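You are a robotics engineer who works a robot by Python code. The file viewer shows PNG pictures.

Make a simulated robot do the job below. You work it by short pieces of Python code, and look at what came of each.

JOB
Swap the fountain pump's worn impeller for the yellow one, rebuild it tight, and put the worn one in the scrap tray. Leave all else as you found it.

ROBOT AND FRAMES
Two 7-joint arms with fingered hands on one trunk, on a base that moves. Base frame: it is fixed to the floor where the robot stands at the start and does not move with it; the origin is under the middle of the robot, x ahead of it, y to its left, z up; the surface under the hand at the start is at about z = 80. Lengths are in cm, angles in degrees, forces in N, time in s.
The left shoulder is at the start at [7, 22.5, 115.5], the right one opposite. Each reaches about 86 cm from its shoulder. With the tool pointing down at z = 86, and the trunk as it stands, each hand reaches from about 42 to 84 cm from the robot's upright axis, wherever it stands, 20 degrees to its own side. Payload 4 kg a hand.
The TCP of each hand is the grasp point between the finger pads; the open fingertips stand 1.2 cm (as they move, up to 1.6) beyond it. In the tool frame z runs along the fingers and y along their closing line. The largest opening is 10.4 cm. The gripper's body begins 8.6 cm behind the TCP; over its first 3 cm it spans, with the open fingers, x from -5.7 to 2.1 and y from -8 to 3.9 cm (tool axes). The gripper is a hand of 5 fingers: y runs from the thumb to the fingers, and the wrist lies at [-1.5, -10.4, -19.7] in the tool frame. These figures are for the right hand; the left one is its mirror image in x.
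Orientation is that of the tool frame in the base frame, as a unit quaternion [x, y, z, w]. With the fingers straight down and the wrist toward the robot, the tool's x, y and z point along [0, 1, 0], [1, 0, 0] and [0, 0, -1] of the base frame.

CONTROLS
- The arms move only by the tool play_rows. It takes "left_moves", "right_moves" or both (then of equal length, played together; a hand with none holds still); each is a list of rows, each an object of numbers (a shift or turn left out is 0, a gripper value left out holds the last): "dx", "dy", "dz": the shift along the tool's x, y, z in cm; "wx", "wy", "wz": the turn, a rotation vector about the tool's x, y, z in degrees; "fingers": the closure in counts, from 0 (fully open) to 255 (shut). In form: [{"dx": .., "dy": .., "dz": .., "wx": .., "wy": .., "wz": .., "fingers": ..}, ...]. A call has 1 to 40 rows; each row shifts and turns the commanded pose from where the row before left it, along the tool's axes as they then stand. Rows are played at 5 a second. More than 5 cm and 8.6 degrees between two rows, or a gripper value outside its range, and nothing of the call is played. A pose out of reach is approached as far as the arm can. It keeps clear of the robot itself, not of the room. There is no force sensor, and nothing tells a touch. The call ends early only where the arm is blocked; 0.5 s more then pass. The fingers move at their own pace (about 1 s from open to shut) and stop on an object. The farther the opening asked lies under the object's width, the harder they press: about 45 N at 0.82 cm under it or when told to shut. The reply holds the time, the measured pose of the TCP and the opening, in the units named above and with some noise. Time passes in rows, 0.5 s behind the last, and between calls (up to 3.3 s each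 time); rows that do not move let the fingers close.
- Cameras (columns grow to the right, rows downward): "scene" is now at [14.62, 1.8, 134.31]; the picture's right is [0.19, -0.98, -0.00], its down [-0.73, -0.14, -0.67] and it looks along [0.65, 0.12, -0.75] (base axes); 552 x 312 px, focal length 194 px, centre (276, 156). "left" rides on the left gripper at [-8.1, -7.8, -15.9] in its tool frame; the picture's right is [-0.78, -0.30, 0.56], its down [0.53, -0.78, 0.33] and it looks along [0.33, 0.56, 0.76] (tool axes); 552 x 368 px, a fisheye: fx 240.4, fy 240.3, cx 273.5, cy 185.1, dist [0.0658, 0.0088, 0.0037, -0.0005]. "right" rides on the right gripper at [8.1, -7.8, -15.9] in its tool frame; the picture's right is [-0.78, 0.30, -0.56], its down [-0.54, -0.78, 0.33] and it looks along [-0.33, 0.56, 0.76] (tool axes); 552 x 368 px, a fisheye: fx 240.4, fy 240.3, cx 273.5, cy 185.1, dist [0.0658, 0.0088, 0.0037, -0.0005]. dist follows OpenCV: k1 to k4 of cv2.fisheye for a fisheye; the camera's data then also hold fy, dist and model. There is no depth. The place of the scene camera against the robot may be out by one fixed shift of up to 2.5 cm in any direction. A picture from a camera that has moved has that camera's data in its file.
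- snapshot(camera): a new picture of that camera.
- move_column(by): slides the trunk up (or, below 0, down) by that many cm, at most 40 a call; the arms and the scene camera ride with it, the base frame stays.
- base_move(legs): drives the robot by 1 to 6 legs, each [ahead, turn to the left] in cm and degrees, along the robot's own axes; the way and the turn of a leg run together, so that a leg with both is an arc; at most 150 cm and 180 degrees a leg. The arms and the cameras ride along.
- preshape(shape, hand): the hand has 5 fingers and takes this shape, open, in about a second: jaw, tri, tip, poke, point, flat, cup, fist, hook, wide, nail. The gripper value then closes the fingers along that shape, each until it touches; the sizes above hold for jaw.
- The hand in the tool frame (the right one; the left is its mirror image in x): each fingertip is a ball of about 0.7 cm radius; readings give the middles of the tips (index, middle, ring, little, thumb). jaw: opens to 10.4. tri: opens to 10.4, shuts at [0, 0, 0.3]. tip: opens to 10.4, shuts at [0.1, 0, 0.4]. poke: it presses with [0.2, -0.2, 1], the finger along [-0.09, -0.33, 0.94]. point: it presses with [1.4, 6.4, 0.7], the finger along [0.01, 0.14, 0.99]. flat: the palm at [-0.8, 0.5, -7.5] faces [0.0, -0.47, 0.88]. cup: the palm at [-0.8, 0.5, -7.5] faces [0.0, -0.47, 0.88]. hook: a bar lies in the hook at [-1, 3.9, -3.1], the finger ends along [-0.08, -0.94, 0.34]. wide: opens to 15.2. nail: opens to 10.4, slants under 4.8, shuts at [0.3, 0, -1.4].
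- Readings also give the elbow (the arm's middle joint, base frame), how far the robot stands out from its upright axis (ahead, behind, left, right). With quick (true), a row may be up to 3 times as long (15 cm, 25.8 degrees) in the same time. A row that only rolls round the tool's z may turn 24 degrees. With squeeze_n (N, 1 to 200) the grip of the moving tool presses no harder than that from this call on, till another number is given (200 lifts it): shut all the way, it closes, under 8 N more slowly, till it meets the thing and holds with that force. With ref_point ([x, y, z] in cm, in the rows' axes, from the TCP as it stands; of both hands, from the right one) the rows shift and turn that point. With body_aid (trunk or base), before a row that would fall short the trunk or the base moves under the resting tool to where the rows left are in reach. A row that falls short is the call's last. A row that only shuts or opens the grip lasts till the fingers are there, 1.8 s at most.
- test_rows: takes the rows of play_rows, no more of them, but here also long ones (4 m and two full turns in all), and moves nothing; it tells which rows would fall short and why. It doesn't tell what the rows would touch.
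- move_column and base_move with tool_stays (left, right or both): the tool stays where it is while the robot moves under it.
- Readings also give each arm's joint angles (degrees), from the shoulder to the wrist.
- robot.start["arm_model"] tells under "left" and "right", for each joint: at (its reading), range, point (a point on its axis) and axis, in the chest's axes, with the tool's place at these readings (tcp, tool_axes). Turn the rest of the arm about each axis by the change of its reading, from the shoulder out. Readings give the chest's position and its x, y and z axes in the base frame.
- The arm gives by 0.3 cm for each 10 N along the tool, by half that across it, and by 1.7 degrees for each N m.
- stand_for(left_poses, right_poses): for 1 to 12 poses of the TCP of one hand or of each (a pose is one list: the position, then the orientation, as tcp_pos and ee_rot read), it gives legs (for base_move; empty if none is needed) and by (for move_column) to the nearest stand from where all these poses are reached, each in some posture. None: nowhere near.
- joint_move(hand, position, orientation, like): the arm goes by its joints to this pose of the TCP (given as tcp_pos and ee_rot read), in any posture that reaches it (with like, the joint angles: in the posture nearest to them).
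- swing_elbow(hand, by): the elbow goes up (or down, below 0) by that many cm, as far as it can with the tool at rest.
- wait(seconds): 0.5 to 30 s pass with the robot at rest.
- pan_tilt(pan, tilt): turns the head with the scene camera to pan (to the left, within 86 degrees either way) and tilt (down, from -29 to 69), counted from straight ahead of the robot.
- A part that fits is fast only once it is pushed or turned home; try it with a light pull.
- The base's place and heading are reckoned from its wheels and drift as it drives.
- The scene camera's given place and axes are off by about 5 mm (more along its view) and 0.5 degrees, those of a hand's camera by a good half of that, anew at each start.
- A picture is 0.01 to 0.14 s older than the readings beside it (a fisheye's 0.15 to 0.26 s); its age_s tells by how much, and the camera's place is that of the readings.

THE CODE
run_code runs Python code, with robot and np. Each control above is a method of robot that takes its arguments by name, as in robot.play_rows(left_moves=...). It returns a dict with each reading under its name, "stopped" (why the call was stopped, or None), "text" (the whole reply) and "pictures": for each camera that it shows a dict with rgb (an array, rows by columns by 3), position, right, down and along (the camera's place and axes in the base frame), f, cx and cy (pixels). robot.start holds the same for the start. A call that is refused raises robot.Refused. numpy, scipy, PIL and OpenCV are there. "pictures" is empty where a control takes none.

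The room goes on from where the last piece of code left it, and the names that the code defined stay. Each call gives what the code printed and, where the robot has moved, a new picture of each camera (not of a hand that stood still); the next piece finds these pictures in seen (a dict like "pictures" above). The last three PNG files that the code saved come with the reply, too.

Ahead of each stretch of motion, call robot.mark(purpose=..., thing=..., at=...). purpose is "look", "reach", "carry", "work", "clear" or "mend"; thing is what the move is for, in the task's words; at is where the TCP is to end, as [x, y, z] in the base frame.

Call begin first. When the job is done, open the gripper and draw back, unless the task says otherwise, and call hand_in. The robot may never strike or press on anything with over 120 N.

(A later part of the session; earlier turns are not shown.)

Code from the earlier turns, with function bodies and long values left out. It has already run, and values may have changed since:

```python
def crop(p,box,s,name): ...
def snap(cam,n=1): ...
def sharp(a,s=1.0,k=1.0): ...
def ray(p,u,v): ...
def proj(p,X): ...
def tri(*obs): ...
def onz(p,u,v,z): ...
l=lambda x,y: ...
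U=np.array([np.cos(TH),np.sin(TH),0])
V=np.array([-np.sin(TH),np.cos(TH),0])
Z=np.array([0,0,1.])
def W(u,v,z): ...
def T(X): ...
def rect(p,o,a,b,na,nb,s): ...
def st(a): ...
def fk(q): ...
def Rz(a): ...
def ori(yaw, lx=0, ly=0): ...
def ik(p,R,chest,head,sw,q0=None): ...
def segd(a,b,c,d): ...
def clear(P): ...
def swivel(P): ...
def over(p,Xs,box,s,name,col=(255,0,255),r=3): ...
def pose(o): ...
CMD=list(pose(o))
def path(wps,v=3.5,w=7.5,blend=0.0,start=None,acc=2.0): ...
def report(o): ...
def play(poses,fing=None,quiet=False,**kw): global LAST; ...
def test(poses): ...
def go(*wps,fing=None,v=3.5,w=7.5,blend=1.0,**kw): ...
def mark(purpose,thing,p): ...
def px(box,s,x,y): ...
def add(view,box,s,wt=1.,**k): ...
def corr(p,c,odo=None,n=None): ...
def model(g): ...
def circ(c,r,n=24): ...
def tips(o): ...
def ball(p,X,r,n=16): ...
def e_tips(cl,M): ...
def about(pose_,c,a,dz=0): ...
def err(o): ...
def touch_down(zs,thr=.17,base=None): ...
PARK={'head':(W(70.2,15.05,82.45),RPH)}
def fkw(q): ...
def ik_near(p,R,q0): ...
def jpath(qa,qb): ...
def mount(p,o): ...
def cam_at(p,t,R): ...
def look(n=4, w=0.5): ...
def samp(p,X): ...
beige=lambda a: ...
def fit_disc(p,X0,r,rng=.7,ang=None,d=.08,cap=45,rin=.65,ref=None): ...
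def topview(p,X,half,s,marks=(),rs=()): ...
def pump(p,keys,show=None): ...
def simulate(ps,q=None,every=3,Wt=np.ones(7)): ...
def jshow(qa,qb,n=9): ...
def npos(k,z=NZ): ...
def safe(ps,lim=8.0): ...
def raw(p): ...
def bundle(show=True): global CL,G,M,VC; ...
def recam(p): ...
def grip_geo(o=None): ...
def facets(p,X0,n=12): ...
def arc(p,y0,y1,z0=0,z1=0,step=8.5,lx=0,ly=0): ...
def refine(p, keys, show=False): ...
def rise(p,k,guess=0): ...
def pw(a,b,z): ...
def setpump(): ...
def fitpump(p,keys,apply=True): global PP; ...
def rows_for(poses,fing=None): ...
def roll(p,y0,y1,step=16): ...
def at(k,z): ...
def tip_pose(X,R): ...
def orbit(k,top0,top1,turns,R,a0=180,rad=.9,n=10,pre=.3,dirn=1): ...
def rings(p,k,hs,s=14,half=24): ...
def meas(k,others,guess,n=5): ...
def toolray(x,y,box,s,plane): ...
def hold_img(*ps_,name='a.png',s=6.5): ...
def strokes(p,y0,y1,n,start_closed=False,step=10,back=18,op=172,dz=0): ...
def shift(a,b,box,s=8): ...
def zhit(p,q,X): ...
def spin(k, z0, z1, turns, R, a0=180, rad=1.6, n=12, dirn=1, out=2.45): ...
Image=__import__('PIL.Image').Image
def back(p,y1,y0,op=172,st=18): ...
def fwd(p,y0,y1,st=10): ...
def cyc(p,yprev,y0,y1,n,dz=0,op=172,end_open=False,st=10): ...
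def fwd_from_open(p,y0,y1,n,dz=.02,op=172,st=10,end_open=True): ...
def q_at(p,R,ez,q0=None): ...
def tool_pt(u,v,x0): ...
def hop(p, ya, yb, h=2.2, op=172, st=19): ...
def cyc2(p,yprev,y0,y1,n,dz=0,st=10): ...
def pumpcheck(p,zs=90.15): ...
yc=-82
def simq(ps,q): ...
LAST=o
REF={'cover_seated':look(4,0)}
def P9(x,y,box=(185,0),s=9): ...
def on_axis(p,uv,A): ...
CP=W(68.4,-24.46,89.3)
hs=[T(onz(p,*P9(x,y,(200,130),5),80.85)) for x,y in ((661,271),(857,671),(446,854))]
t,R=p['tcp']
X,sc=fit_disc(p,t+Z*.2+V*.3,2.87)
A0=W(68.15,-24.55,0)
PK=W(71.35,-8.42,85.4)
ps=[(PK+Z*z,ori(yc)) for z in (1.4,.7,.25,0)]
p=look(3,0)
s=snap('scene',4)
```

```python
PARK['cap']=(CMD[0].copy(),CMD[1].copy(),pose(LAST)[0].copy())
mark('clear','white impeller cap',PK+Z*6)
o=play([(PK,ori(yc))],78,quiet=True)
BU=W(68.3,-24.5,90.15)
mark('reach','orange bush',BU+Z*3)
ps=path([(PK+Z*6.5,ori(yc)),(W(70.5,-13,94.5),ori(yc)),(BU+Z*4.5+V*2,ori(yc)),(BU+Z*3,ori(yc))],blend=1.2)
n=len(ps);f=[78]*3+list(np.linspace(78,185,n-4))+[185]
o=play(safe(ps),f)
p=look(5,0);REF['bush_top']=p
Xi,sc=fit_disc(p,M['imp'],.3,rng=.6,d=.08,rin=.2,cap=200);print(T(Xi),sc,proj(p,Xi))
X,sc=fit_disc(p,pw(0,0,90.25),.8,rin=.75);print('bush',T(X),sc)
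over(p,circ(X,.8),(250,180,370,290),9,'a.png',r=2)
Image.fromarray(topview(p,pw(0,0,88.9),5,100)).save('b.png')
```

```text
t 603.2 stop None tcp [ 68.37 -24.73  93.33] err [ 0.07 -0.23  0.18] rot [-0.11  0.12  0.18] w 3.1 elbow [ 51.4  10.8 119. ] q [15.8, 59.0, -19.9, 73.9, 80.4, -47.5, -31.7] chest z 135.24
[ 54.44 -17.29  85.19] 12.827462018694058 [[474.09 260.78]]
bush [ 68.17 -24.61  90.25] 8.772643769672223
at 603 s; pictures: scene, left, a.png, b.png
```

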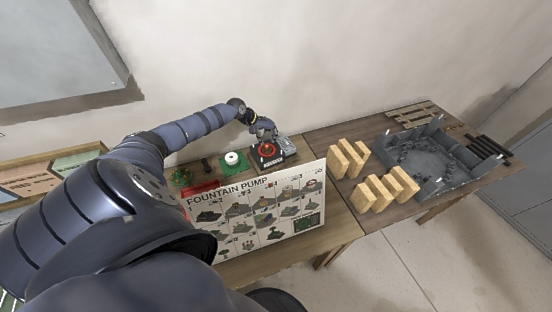

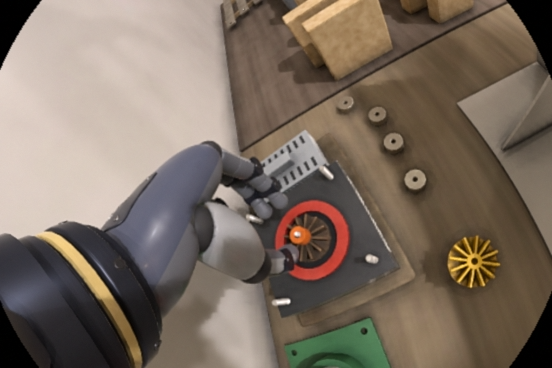

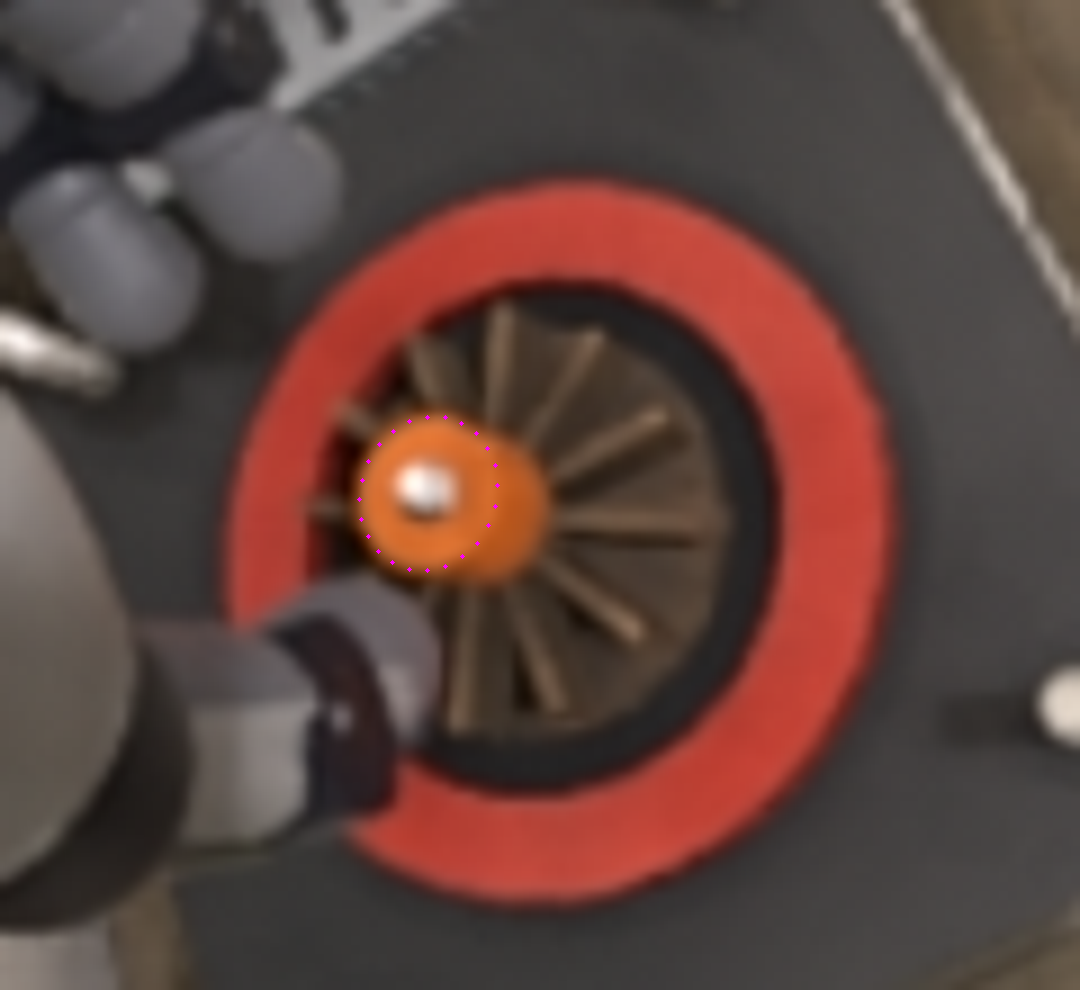

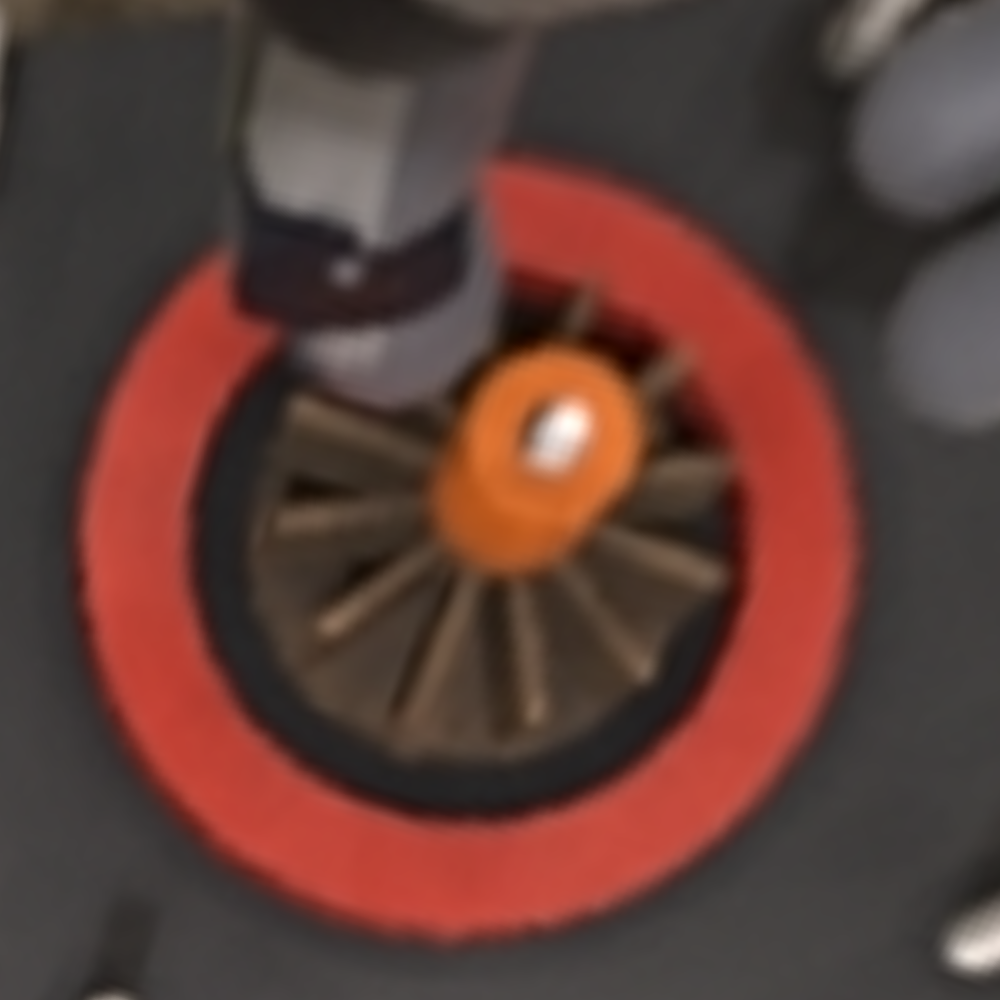

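```python
BU=W(68.27,-24.5,90.08)
mark('reach','orange bush',BU)
o=play(safe(path([(BU,ori(yc))],v=1.3)),185)
p=look(4,0);X,sc=fit_disc(p,pw(0,0,90.25),.8,rin=.75);print('bush',T(X),sc)
Xi,sc=fit_disc(p,M['imp'],.3,rng=.6,d=.08,rin=.2,cap=200);print(T(Xi),sc)
over(p,circ(X,.8)+sum([ball(p,x,.7) for x in tips(o)[[0,1,4]]],[]),(235,175,335,275),10,'a.png',r=2)
```

```text
t 604.5 stop None tcp [ 68.36 -24.56  90.16] err [ 0.09 -0.06  0.08] rot [-0.34  0.02  0.18] w 2.83 elbow [ 50.3  10.1 117.4] q [15.6, 55.9, -20.4, 69.8, 80.5, -45.3, -35.7] chest z 135.24
bush [ 68.35 -24.45  90.25] 9.3225305646736
[ 54.67 -17.14  85.19] 13.310331289313437
at 605 s; pictures: scene, left, a.png
```

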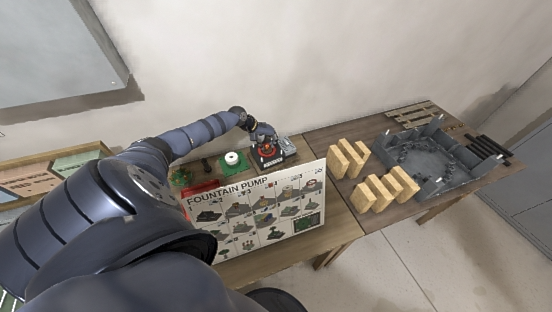

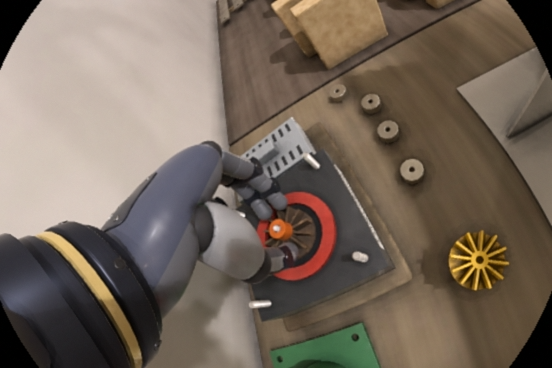

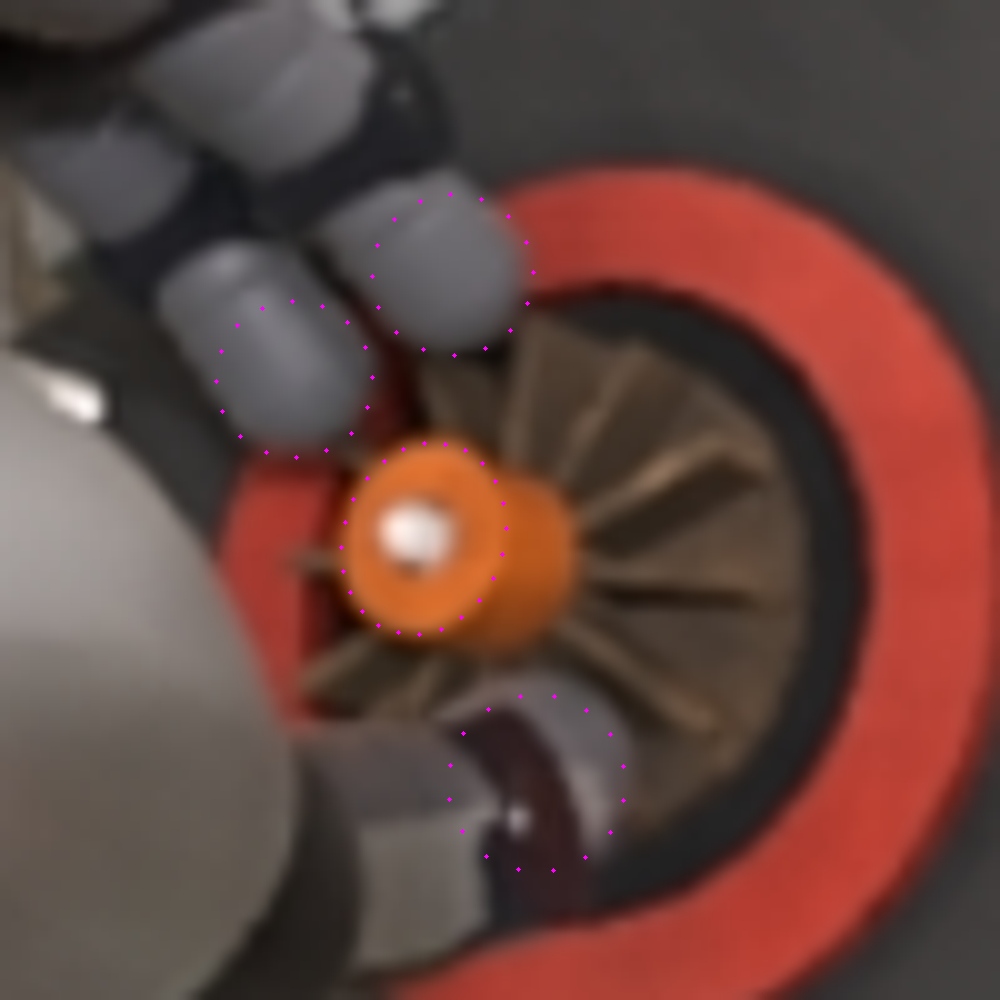

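```python
o=play([(BU,ori(yc))],255,squeeze_n=5);grip_geo()
REF['bush_seated']=look(4,0)
mark('carry','orange bush',BU+Z*.6)
o=play([(BU+Z*z,ori(yc)) for z in (.3,.6)],255);grip_geo()
p=look(3,0)
Image.fromarray(np.hstack([over(x,[],(245,185,325,275),7,None) for x in (REF['bush_seated'],p)])).save('a.png')
```

```text
t 605.3 stop None tcp [ 68.34 -24.56  90.17] err [ 0.07 -0.06  0.09] rot [-0.22  0.13  0.18] w 2.28 elbow [ 50.5  10.4 117.2] q [15.6, 55.9, -20.4, 69.8, 80.5, -45.3, -35.7] chest z 135.24
  tips [[-0.9, 1.55, 0.42], [0.83, 1.91, 0.4], [-0.11, -2.19, 0.26]] centre [ 0.35 -0.14] R 2.1 windup -1.0
t 606.2 stop None tcp [ 68.1  -24.66  90.74] err [-0.17 -0.16  0.06] rot [-0.11  0.01  0.18] w 1.77 elbow [ 50.6  10.4 117.8] q [15.5, 56.4, -20.3, 70.7, 80.3, -45.7, -34.8] chest z 135.24
  tips [[-0.92, 0.62, 0.31], [0.86, 1.92, 0.31], [0.04, -1.62, 0.18]] centre [0.86 0.06] R 1.86 windup 1.0
at 606 s; pictures: scene, left, a.png
```

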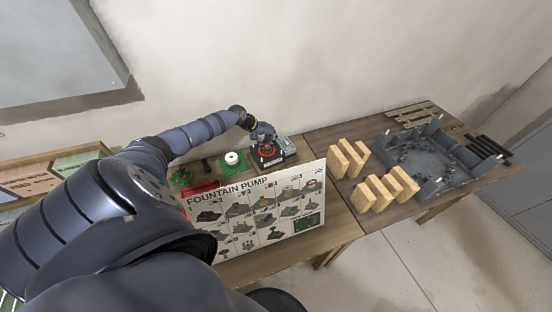

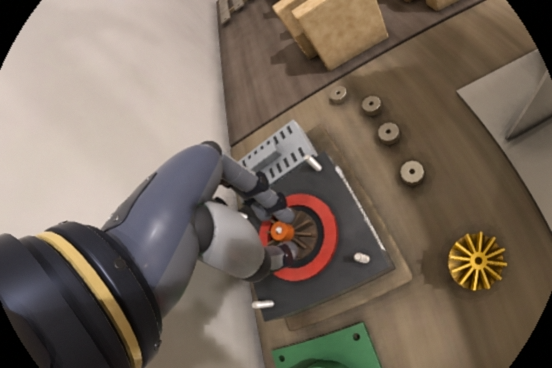

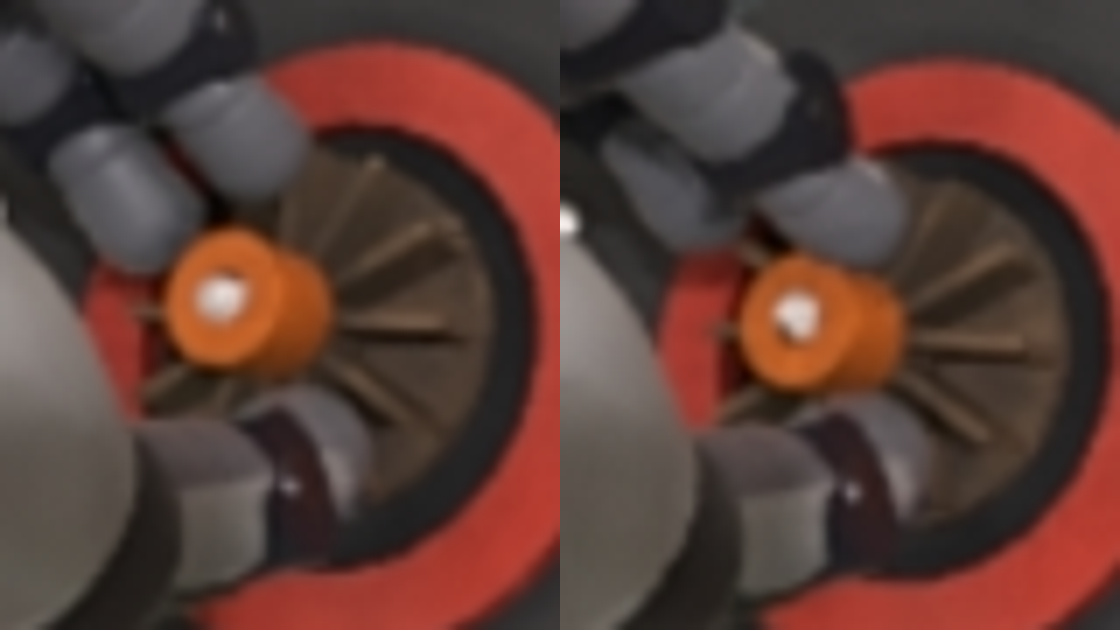

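```python
BU=W(68.33,-24.48,90.33)
mark('mend','orange bush',BU)
o=play([(BU+Z*.35,ori(yc)),(BU+Z*.35,ori(yc)),(BU,ori(yc))],195);grip_geo()
p=look(3,0);X,sc=fit_disc(p,pw(0,0,90.3),.8,rin=.75);print('bush',T(X),sc)
o=play([(BU,ori(yc))]*2,255,squeeze_n=6);grip_geo()
p=look(3,0);REF['bush_seated']=p
over(p,sum([ball(p,x,.7) for x in tips(o)[[0,1,4]]],[]),(235,175,335,275),10,'a.png',r=2);
```

```text
t 609.1 stop None tcp [ 68.26 -24.54  90.6 ] err [-0.07 -0.06  0.27] rot [-0.23  0.01  0.18] w 2.38 elbow [ 50.3  10.3 117.4] q [15.7, 56.2, -20.3, 70.1, 80.6, -45.7, -35.5] chest z 135.24
  tips [[-0.79, 1.89, 0.36], [0.87, 1.91, 0.48], [0.04, -2.0, 0.31]] centre [0.06 0.04] R 2.04 windup 0.0
bush [ 68.15 -24.53  90.3 ] 9.03439188566128
t 610.6 stop None tcp [ 68.33 -24.53  90.48] err [ 0.   -0.05  0.15] rot [-0.23  0.01  0.18] w 1.0 elbow [ 50.3  10.3 117.4] q [15.5, 56.2, -20.3, 70.2, 80.5, -45.6, -35.4] chest z 135.24
  tips [[-0.89, 0.92, 0.39], [0.9, 0.91, 0.35], [0.01, -1.46, 0.3]] centre [-0.  -0.1] R 1.36 windup 0.0
at 611 s; pictures: scene, left, a.png
```

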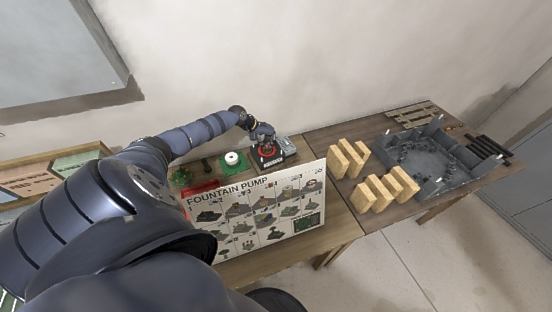

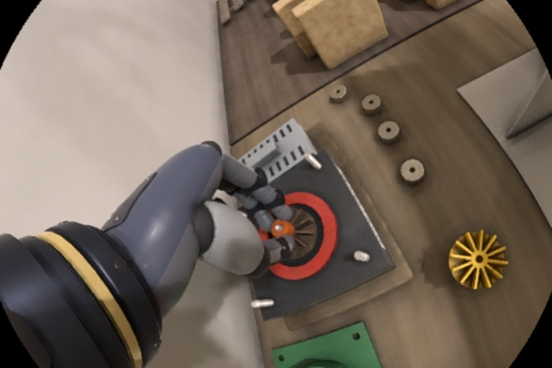

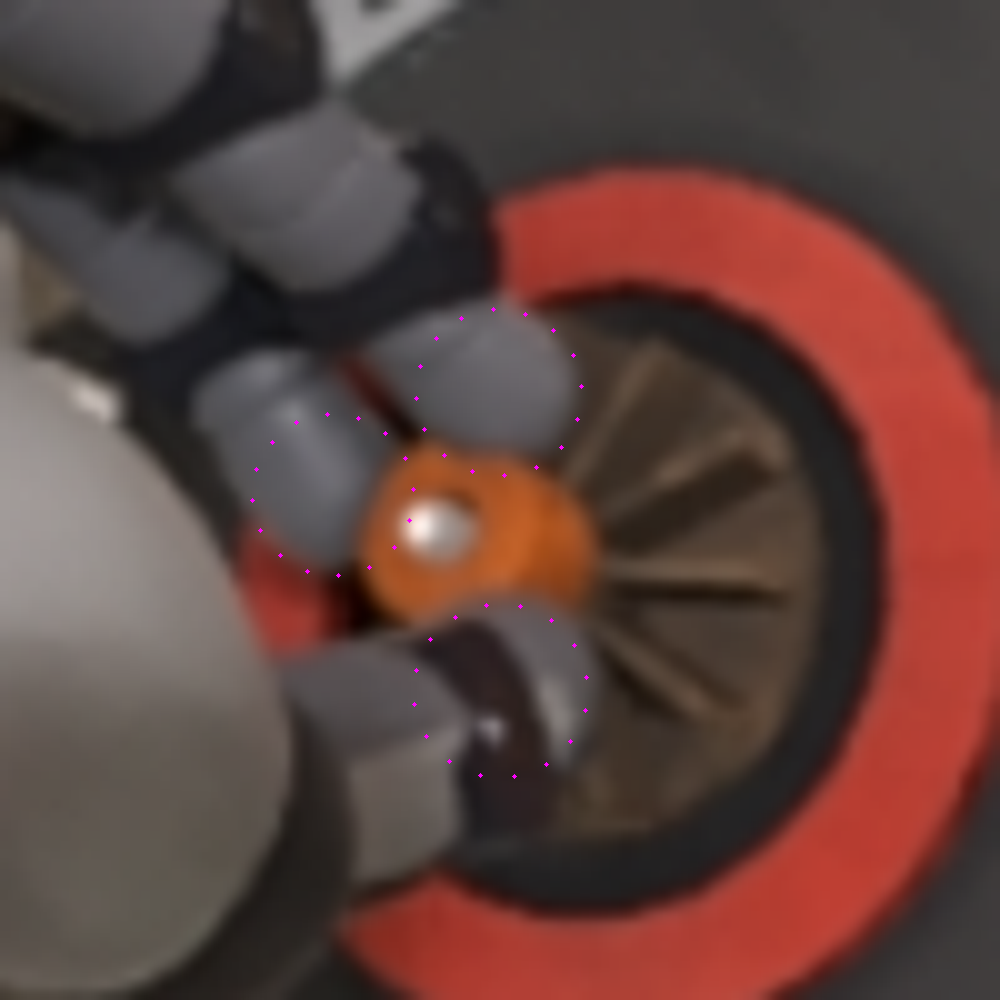

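```python
mark('carry','orange bush',BU+Z*.75)
o=play([(BU+Z*z,ori(yc)) for z in (.3,.55,.75)],255);grip_geo()
p=look(3,0)
Image.fromarray(np.hstack([over(x,[],(245,185,325,275),7,None) for x in (REF['bush_seated'],p)])).save('a.png')
```

```text
t 611.7 stop None tcp [ 68.29 -24.47  91.16] err [-0.04  0.01  0.08] rot [-0.23  0.01  0.18] w 0.68 elbow [ 50.5  10.6 118.1] q [15.3, 57.0, -20.0, 71.5, 80.4, -46.0, -34.2] chest z 135.24
  tips [[-0.91, 0.74, 0.42], [0.71, 0.92, 0.45], [0.01, -1.46, 0.3]] centre [ 0.01 -0.17] R 1.29 windup 3.0
at 612 s; pictures: scene, left, a.png
```

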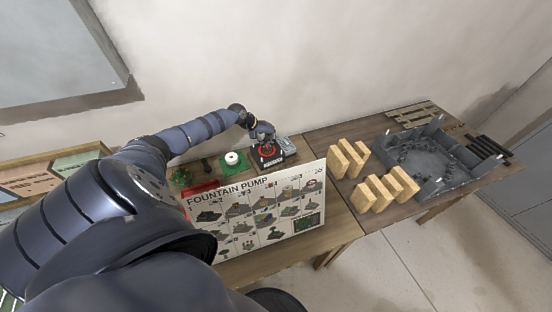

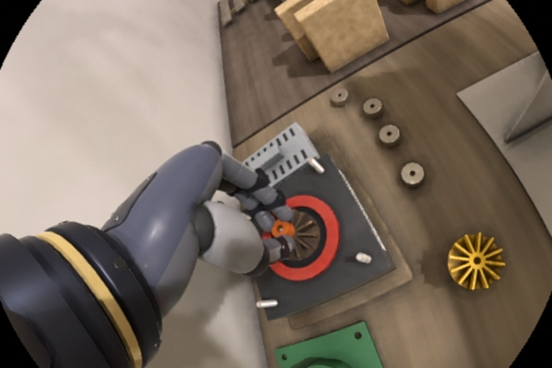

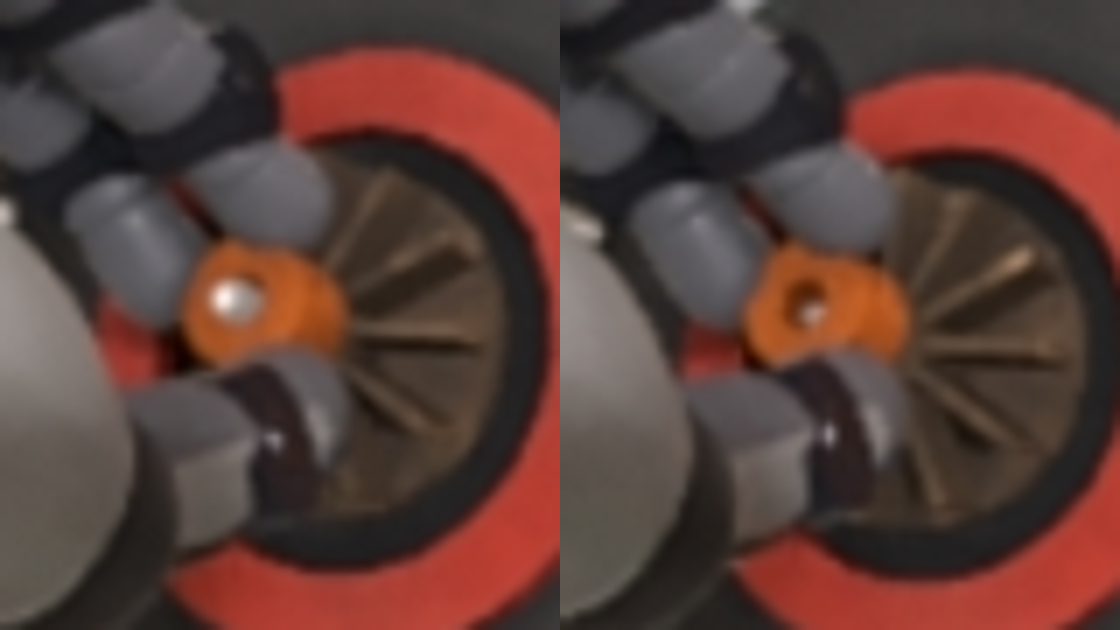

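```python
PB=W(62.0,-7.5,81.35)
mark('carry','orange bush',PB)
ps=path([(BU+Z*2.3,ori(yc))],v=.8,acc=1)
o=play(safe(ps),255);grip_geo()
p1=look(3,0)
ps=path([(W(67,-21,93.2),ori(yc)),(W(63,-11,91),ori(yc)),(PB+Z*5,ori(yc)),(PB+Z*1.3,ori(yc))],v=3,blend=1)
print(simulate(ps,every=3))
Image.fromarray(np.hstack([over(x,[],(245,185,325,275),7,None) for x in (p,p1)])).save('a.png')
```

```text
t 612.4 stop None tcp [ 68.16 -24.67  92.76] err [-0.17 -0.19  0.13] rot [-0.23  0.01  0.18] w 0.67 elbow [ 50.7  10.9 119. ] q [15.2, 58.5, -19.6, 73.8, 80.1, -47.0, -32.0] chest z 135.24
  tips [[-0.91, 0.74, 0.42], [0.71, 0.92, 0.45], [0.01, -1.46, 0.3]] centre [ 0.01 -0.17] R 1.29 windup 3.0
[ 67.9 -23.2  92.8] e 0.0 clr 14.4 elbow [ 51.  12. 119.] [ 11.  61. -18.  76.  82. -46. -32.]
[ 64.9 -15.8  92.1] e 0.01 clr 18.2 elbow [ 50.  19. 124.] [-16.  71.  -7.  88.  92. -33. -33.]
[62.5 -9.3 88.8] e 0.0 clr 16.5 elbow [ 48.  23. 125.] [-39.  69.   8.  91. 100. -26. -44.]
[62.  -7.5 82.6] e 0.0 clr 13.4 elbow [ 46.  23. 120.] [-30.  60.   0.  82. 101. -28. -56.]
(array([-29.64,  60.14,   0.29,  82.15, 100.74, -28.04, -55.58]), np.float64(13.446883465810197))
at 612 s; pictures: scene, left, a.png
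```

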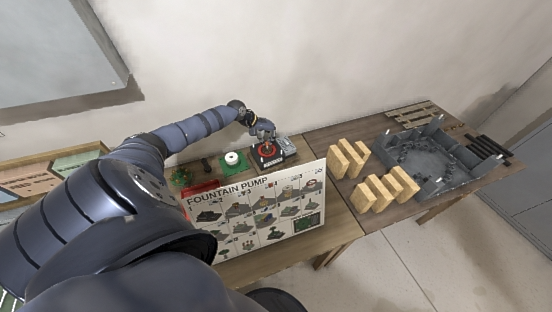

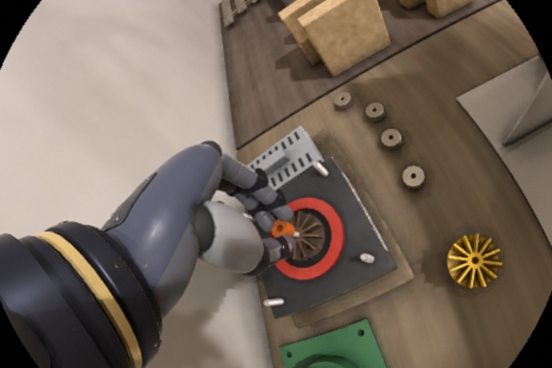

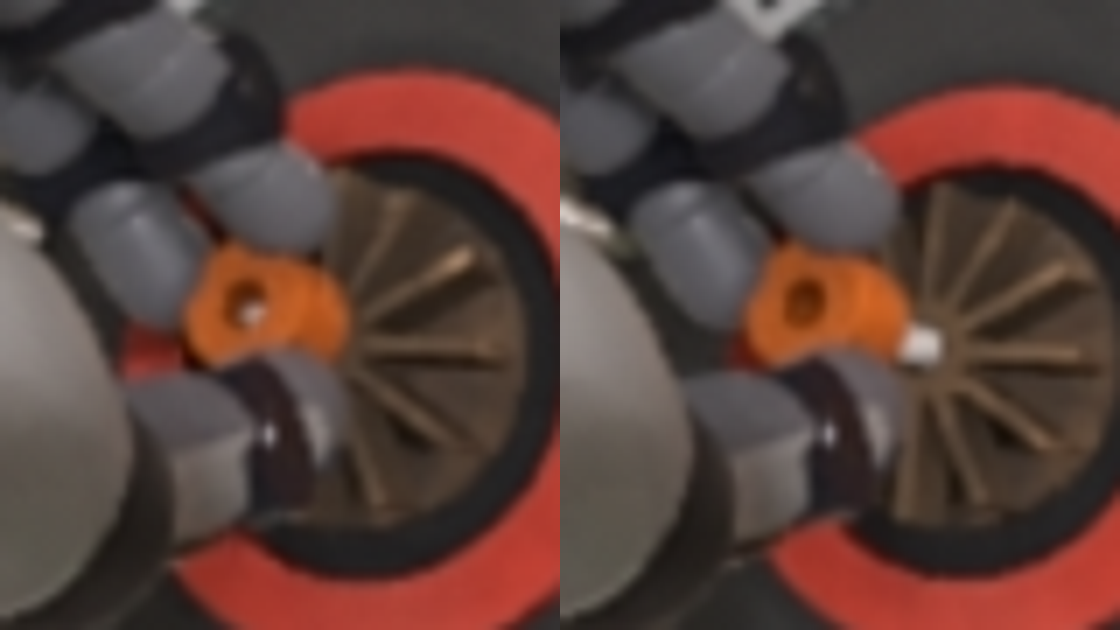

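```python
PB=W(61.5,-7.5,81.35)
ps=path([(W(67,-21,93.2),ori(yc)),(W(62.6,-11,91),ori(yc)),(PB+Z*5,ori(yc)),(PB+Z*1.0,ori(yc))],v=3,blend=1)+[(PB+Z*.4,ori(yc)),(PB+Z*.1,ori(yc)),(PB,ori(yc))]
o=play(safe(ps),255);grip_geo()
p=look(4,0)
Image.fromarray(np.hstack([over(x,[],(245,185,325,275),7,None) for x in (p1,p)])).save('a.png')
```

```text
t 615.5 stop None tcp [61.53 -7.52 81.25] err [ 0.03 -0.02 -0.1 ] rot [-0.23  0.01  0.18] w 0.0 elbow [ 45.4  22.7 119.2] q [-27.9, 58.8, -2.0, 80.8, 101.1, -26.9, -57.1] chest z 135.13
  tips [[-0.85, 0.16, 0.34], [0.92, 0.28, 0.35], [0.01, -0.53, 0.33]] centre [0.02 0.37] R 0.9 windup -2.0
at 615 s; pictures: scene, left, a.png
```

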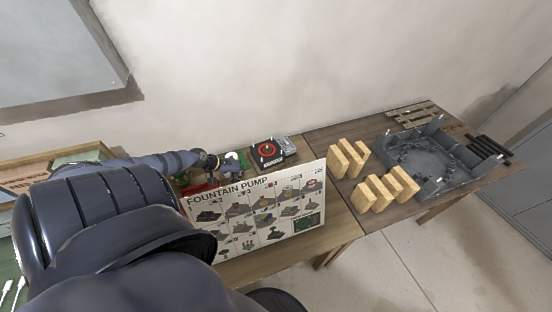

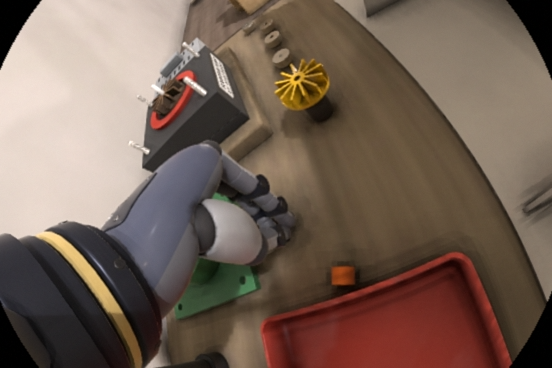

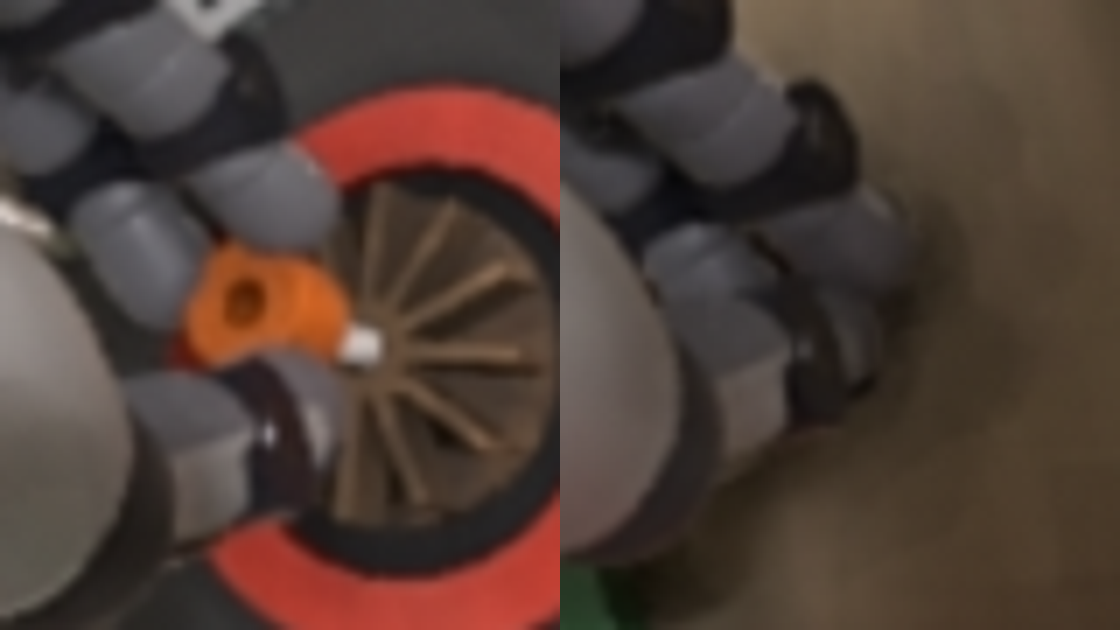

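```python
p=look(5,0);crop(p,(305,240,385,310),12,'a.png')
X=onz(p,344,275.5,80.85);print(T(X))
Image.fromarray(topview(p,X,7,70)).save('b.png')
for uv in [(262,324),(300,310),(400,279),(450,254)]: print(T(onz(p,*uv,82.3)))
```

```text
[57.37 -2.3  80.85]
[63.89 -0.27 82.3 ]
[60.55 -0.73 82.3 ]
[53.72 -0.86 82.3 ]
[50.54 -1.15 82.3 ]
at 615 s; pictures: a.png, b.png
```

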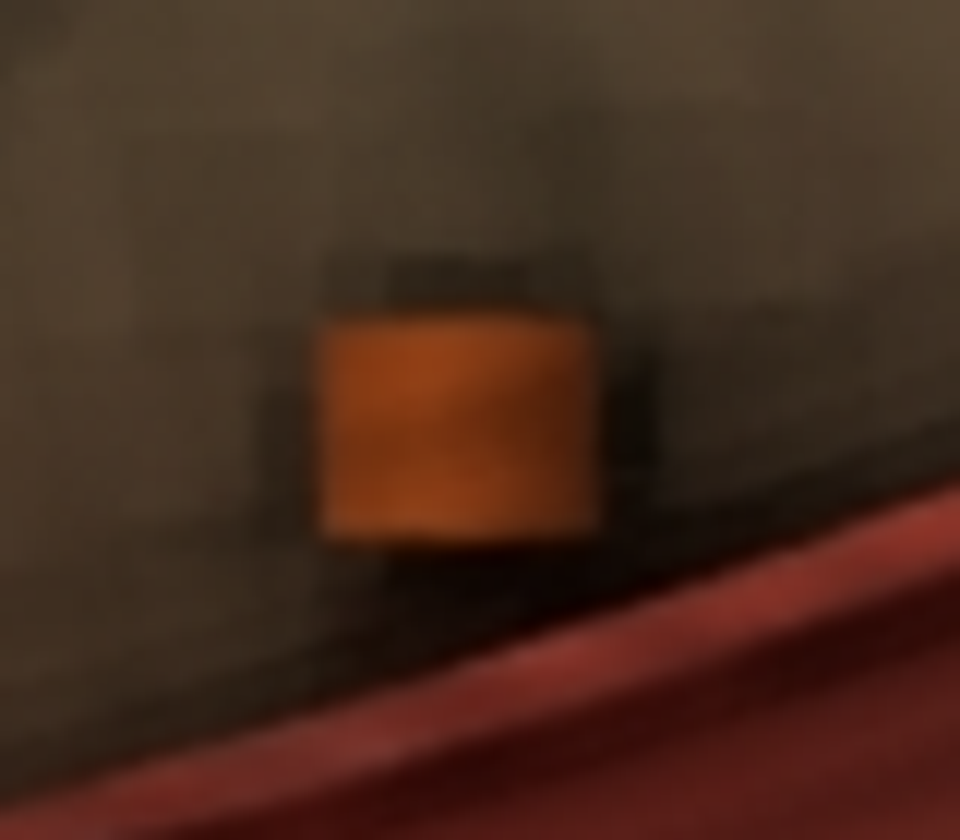

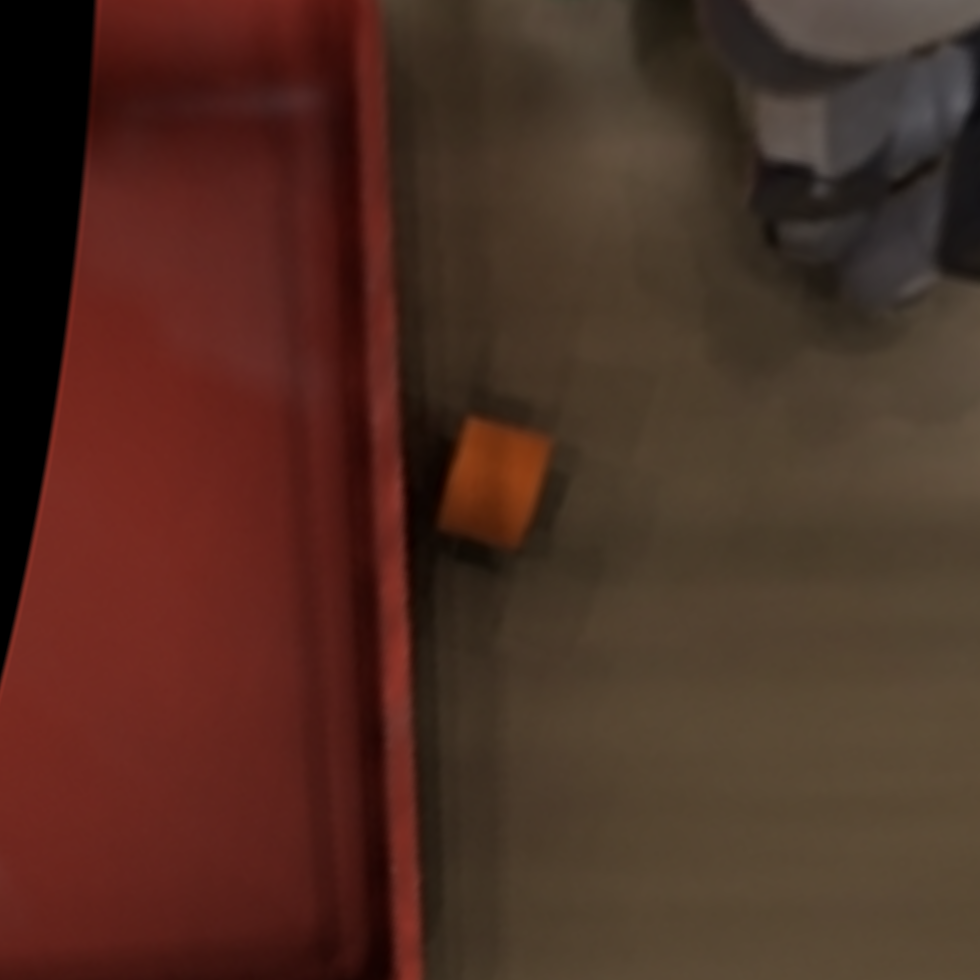

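```python
BX=W(57.42,-2.42,80.87);yb=-98
TH=np.array([-.03,-2.51,.29])
def thumb_at(X,yaw=yb): R_=ori(yaw);return (X-R_@TH,R_)
ZC=80.87+.825+.7
tgt=thumb_at(np.r_[BX[:2],ZC+1.3])
mark('mend','orange bush',tgt[0])
ps=path([(W(60.8,-7,84),ori(-86)),tgt],v=2.2,blend=.6)
print(simulate(ps,every=2))
o=play(safe(ps),172,squeeze_n=8)
p=look(5,0);print(o['left_fingertips'])
Xi,sc=fit_disc(p,M['imp'],.3,rng=.6,d=.08,rin=.2,cap=200);print(T(Xi),sc)
def cyl(c,ax,r,L,n=16):
    ax=ax/np.linalg.norm(ax);a=np.cross(ax,[.1,.2,1.]);a/=np.linalg.norm(a);b=np.cross(ax,a)
    return [c+s*L/2*ax+r*(np.cos(t)*a+np.sin(t)*b) for s in (-1,1) for t in np.linspace(0,2*np.pi,n,endpoint=False)]
AX=-.25*U-.97*V
over(p,cyl(BX,AX,.825,1.2)+ball(p,tips(o)[4],.7),(255,220,345,300),11,'a.png',r=2);
```

```text
[61.3 -7.3 82.2] e 0.0 clr 13.3 elbow [ 46.  23. 120.] [-30.  60.  -1.  83. 102. -27. -57.]
[59.4 -6.2 84. ] e 0.0 clr 13.9 elbow [ 45.  24. 121.] [-37.  61.   6.  87. 105. -31. -65.]
[57.1 -4.9 84. ] e 0.02 clr 13.6 elbow [ 45.  25. 122.] [-41.  60.   9.  89. 107. -35. -73.]
(array([-40.88,  59.96,   8.83,  89.2 , 107.28, -35.18, -73.1 ]), np.float64(13.305781147201282))
t 616.9 stop None tcp [56.92 -4.92 84.09] err [-0.18 -0.01  0.1 ] rot [-0.13 -0.09  0.34] w 3.35 elbow [ 44.4  25.4 122.1] q [-41.3, 60.0, 8.8, 89.5, 107.5, -34.5, -73.1] chest z 135.42
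[[-0.86, 2.27, 0.35], [0.85, 2.5, 0.45], [2.45, -0.64, -5.55], [3.69, -0.78, -6.15], [0.05, -2.49, 0.29]]
[ 54.51 -17.26  85.19] 6.310912040059175
at 617 s; pictures: scene, left, a.png
```

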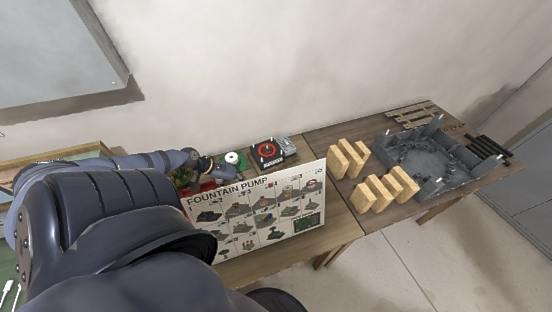

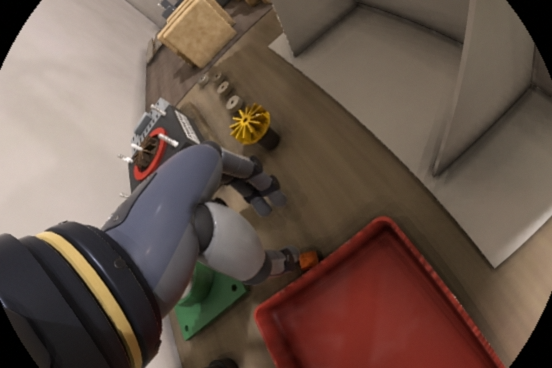

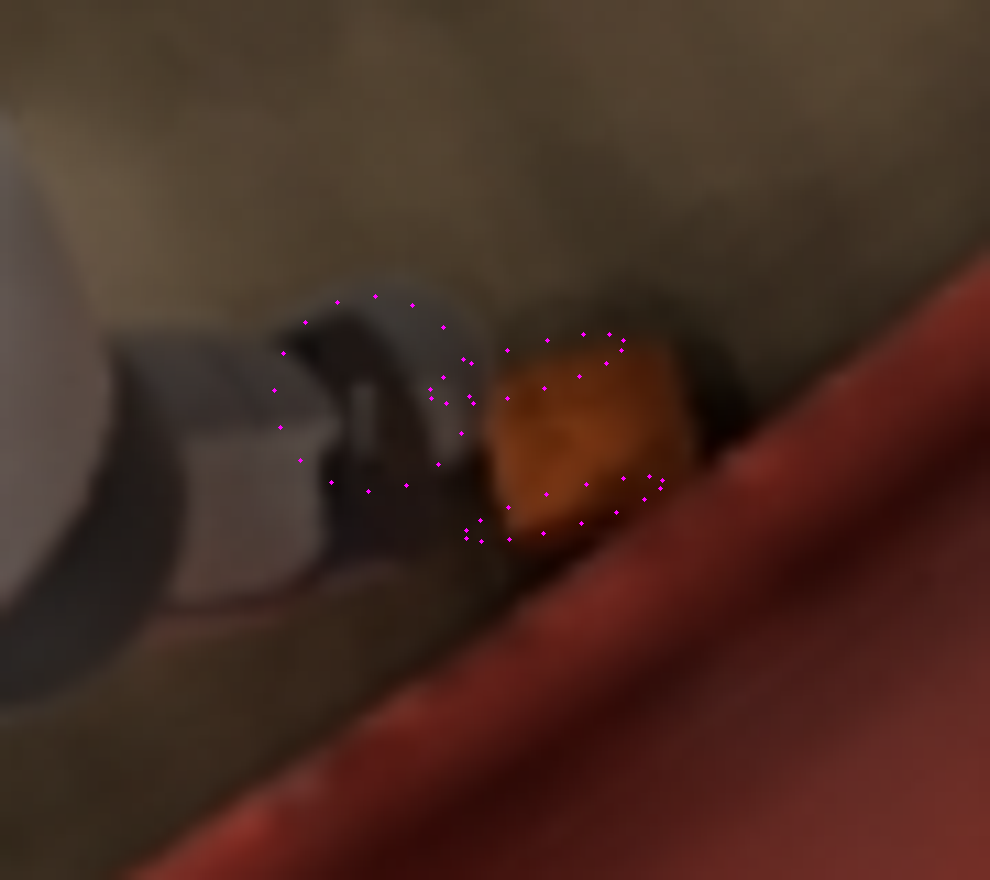

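```python
X=onz(p,*P9(592,437,(255,220),11),80.87);print('bush',T(X),'thumb',T(tips(o)[4]),'cam',T(p['position']))
for uv in [(256,312),(300,284),(340,248),(378,217)]: print(T(onz(p,*uv,82.3)))
hs=[T(onz(p,x,y,80.85)) for x,y in ((235,288),(190,327))];print(hs)
Image.fromarray(topview(p,X,4,110,marks=[np.r_[tips(o)[4][:2],80.87]])).save('b.png')
```

```text
bush [57.06 -2.2  80.87] thumb [57.3  -2.46 83.79] cam [ 50.01   4.22 100.39]
[63.36 -0.34 82.3 ]
[58.22 -0.39 82.3 ]
[53.83 -0.95 82.3 ]
[50.08 -1.08 82.3 ]
[array([65.79, -4.07, 80.85]), array([74.65, -3.04, 80.85])]
at 617 s; pictures: b.png
```

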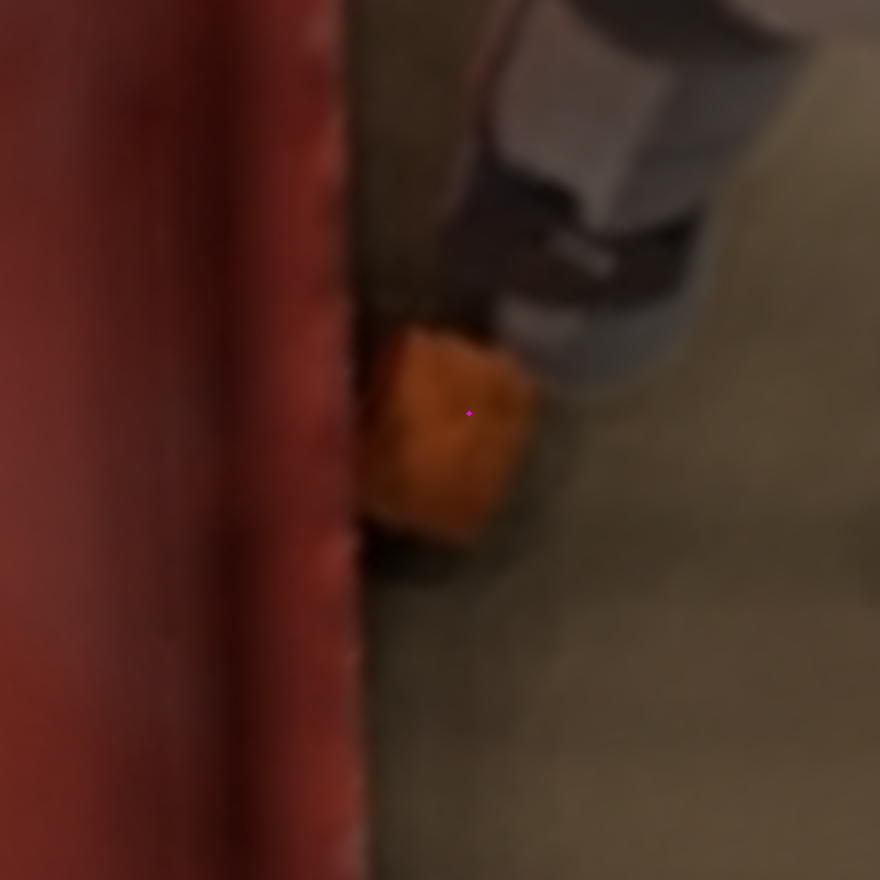

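```python
def rest(n=4,t=.5):
    global LAST
    LAST=robot.wait(seconds=t);return look(n,0)
pa=p;p=rest(5);report(LAST)
print(shift(pa,p,(340,200,420,280)),shift(pa,p,(225,100,285,150)))
Xi,sc=fit_disc(p,M['imp'],.3,rng=.6,d=.08,rin=.2,cap=200);print(T(Xi),sc)
over(p,cyl(BX,AX,.825,1.2)+ball(p,tips(LAST)[4],.7),(255,220,345,300),11,'a.png',r=2);print(T(tips(LAST)[4]))
```

```text
t 617.4 stop None tcp [56.93 -4.91 84.06] err [-0.17 -0.01  0.07] rot [-0.09  0.13  0.34] w 3.35 elbow [ 44.4  25.4 122.1] q [-41.3, 60.0, 8.7, 89.4, 107.5, -34.6, -73.0] chest z 135.41
(array([-3.62, -0.5 ]), 0.969) (array([-3.25,  1.75]), 0.956)
[ 54.52 -17.07  85.19] 9.003142250419309
[57.31 -2.45 83.77]
at 617 s; pictures: scene, a.png
```

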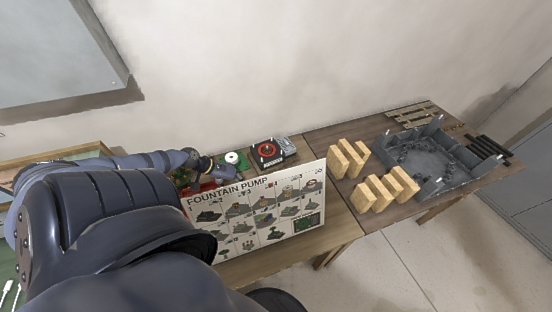

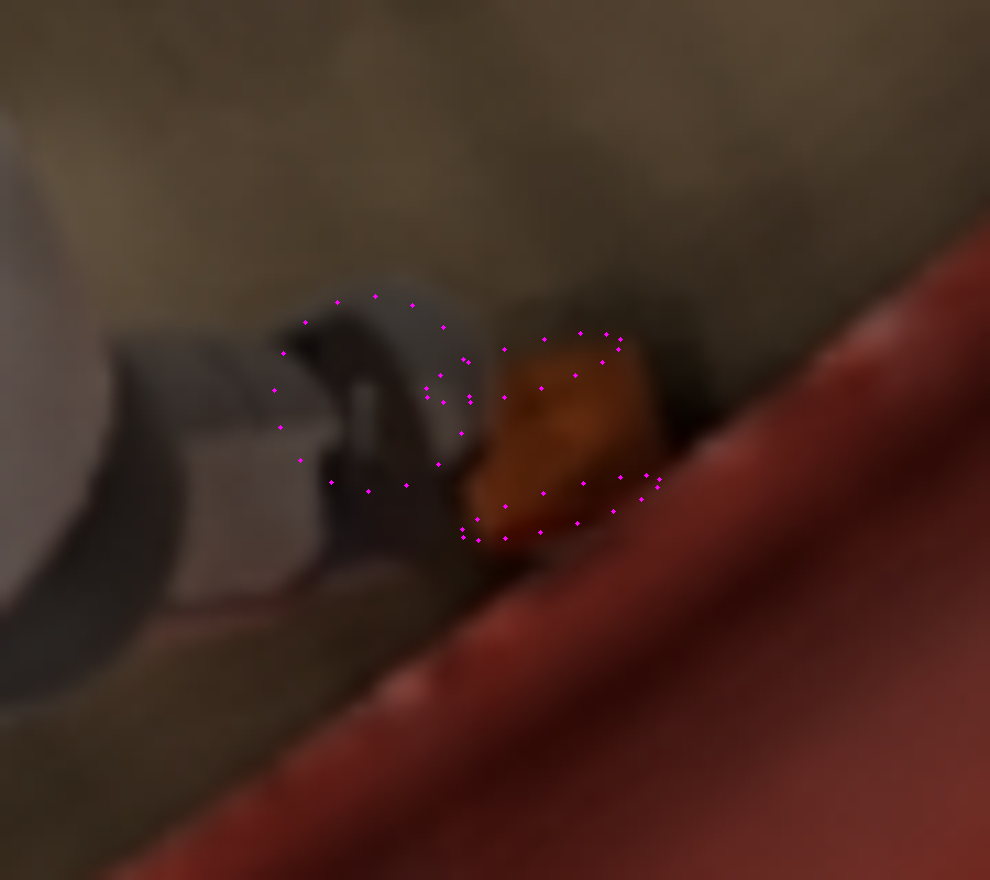

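```python
p0_,R_=CMD[0].copy(),CMD[1].copy()
S=p0_+U*.08-Z*1.72
mark('mend','orange bush',S+AX*2.8+Z*1.5)
o=play([(p0_+U*.05-Z*.8,R_),(S+Z*.3,R_),(S,R_)],172)
p=rest(3);report(LAST);print('thumb',T(tips(LAST)[4]),LAST['left_fingertips'][4])
over(p,cyl(BX,AX,.825,1.2)+ball(p,tips(LAST)[4],.7),(255,220,345,300),11,'a.png',r=2);
```

```text
t 618.4 stop None tcp [57.03 -5.07 82.74] err [-0.15 -0.16  0.47] rot [-0.02 -0.11  0.34] w 3.41 elbow [ 44.4  24.8 120.4] q [-37.2, 58.3, 5.6, 86.4, 106.7, -35.3, -74.5] chest z 135.35
t 618.9 stop None tcp [57.03 -5.04 82.74] err [-0.15 -0.13  0.47] rot [ 0.09 -0.13  0.34] w 3.39 elbow [ 44.1  24.9 120.4] q [-37.3, 58.5, 5.6, 86.5, 106.6, -35.2, -74.3] chest z 135.35
thumb [57.34 -2.47 82.48] [-0.03, -2.59, 0.26]
at 619 s; pictures: scene, left, a.png
```

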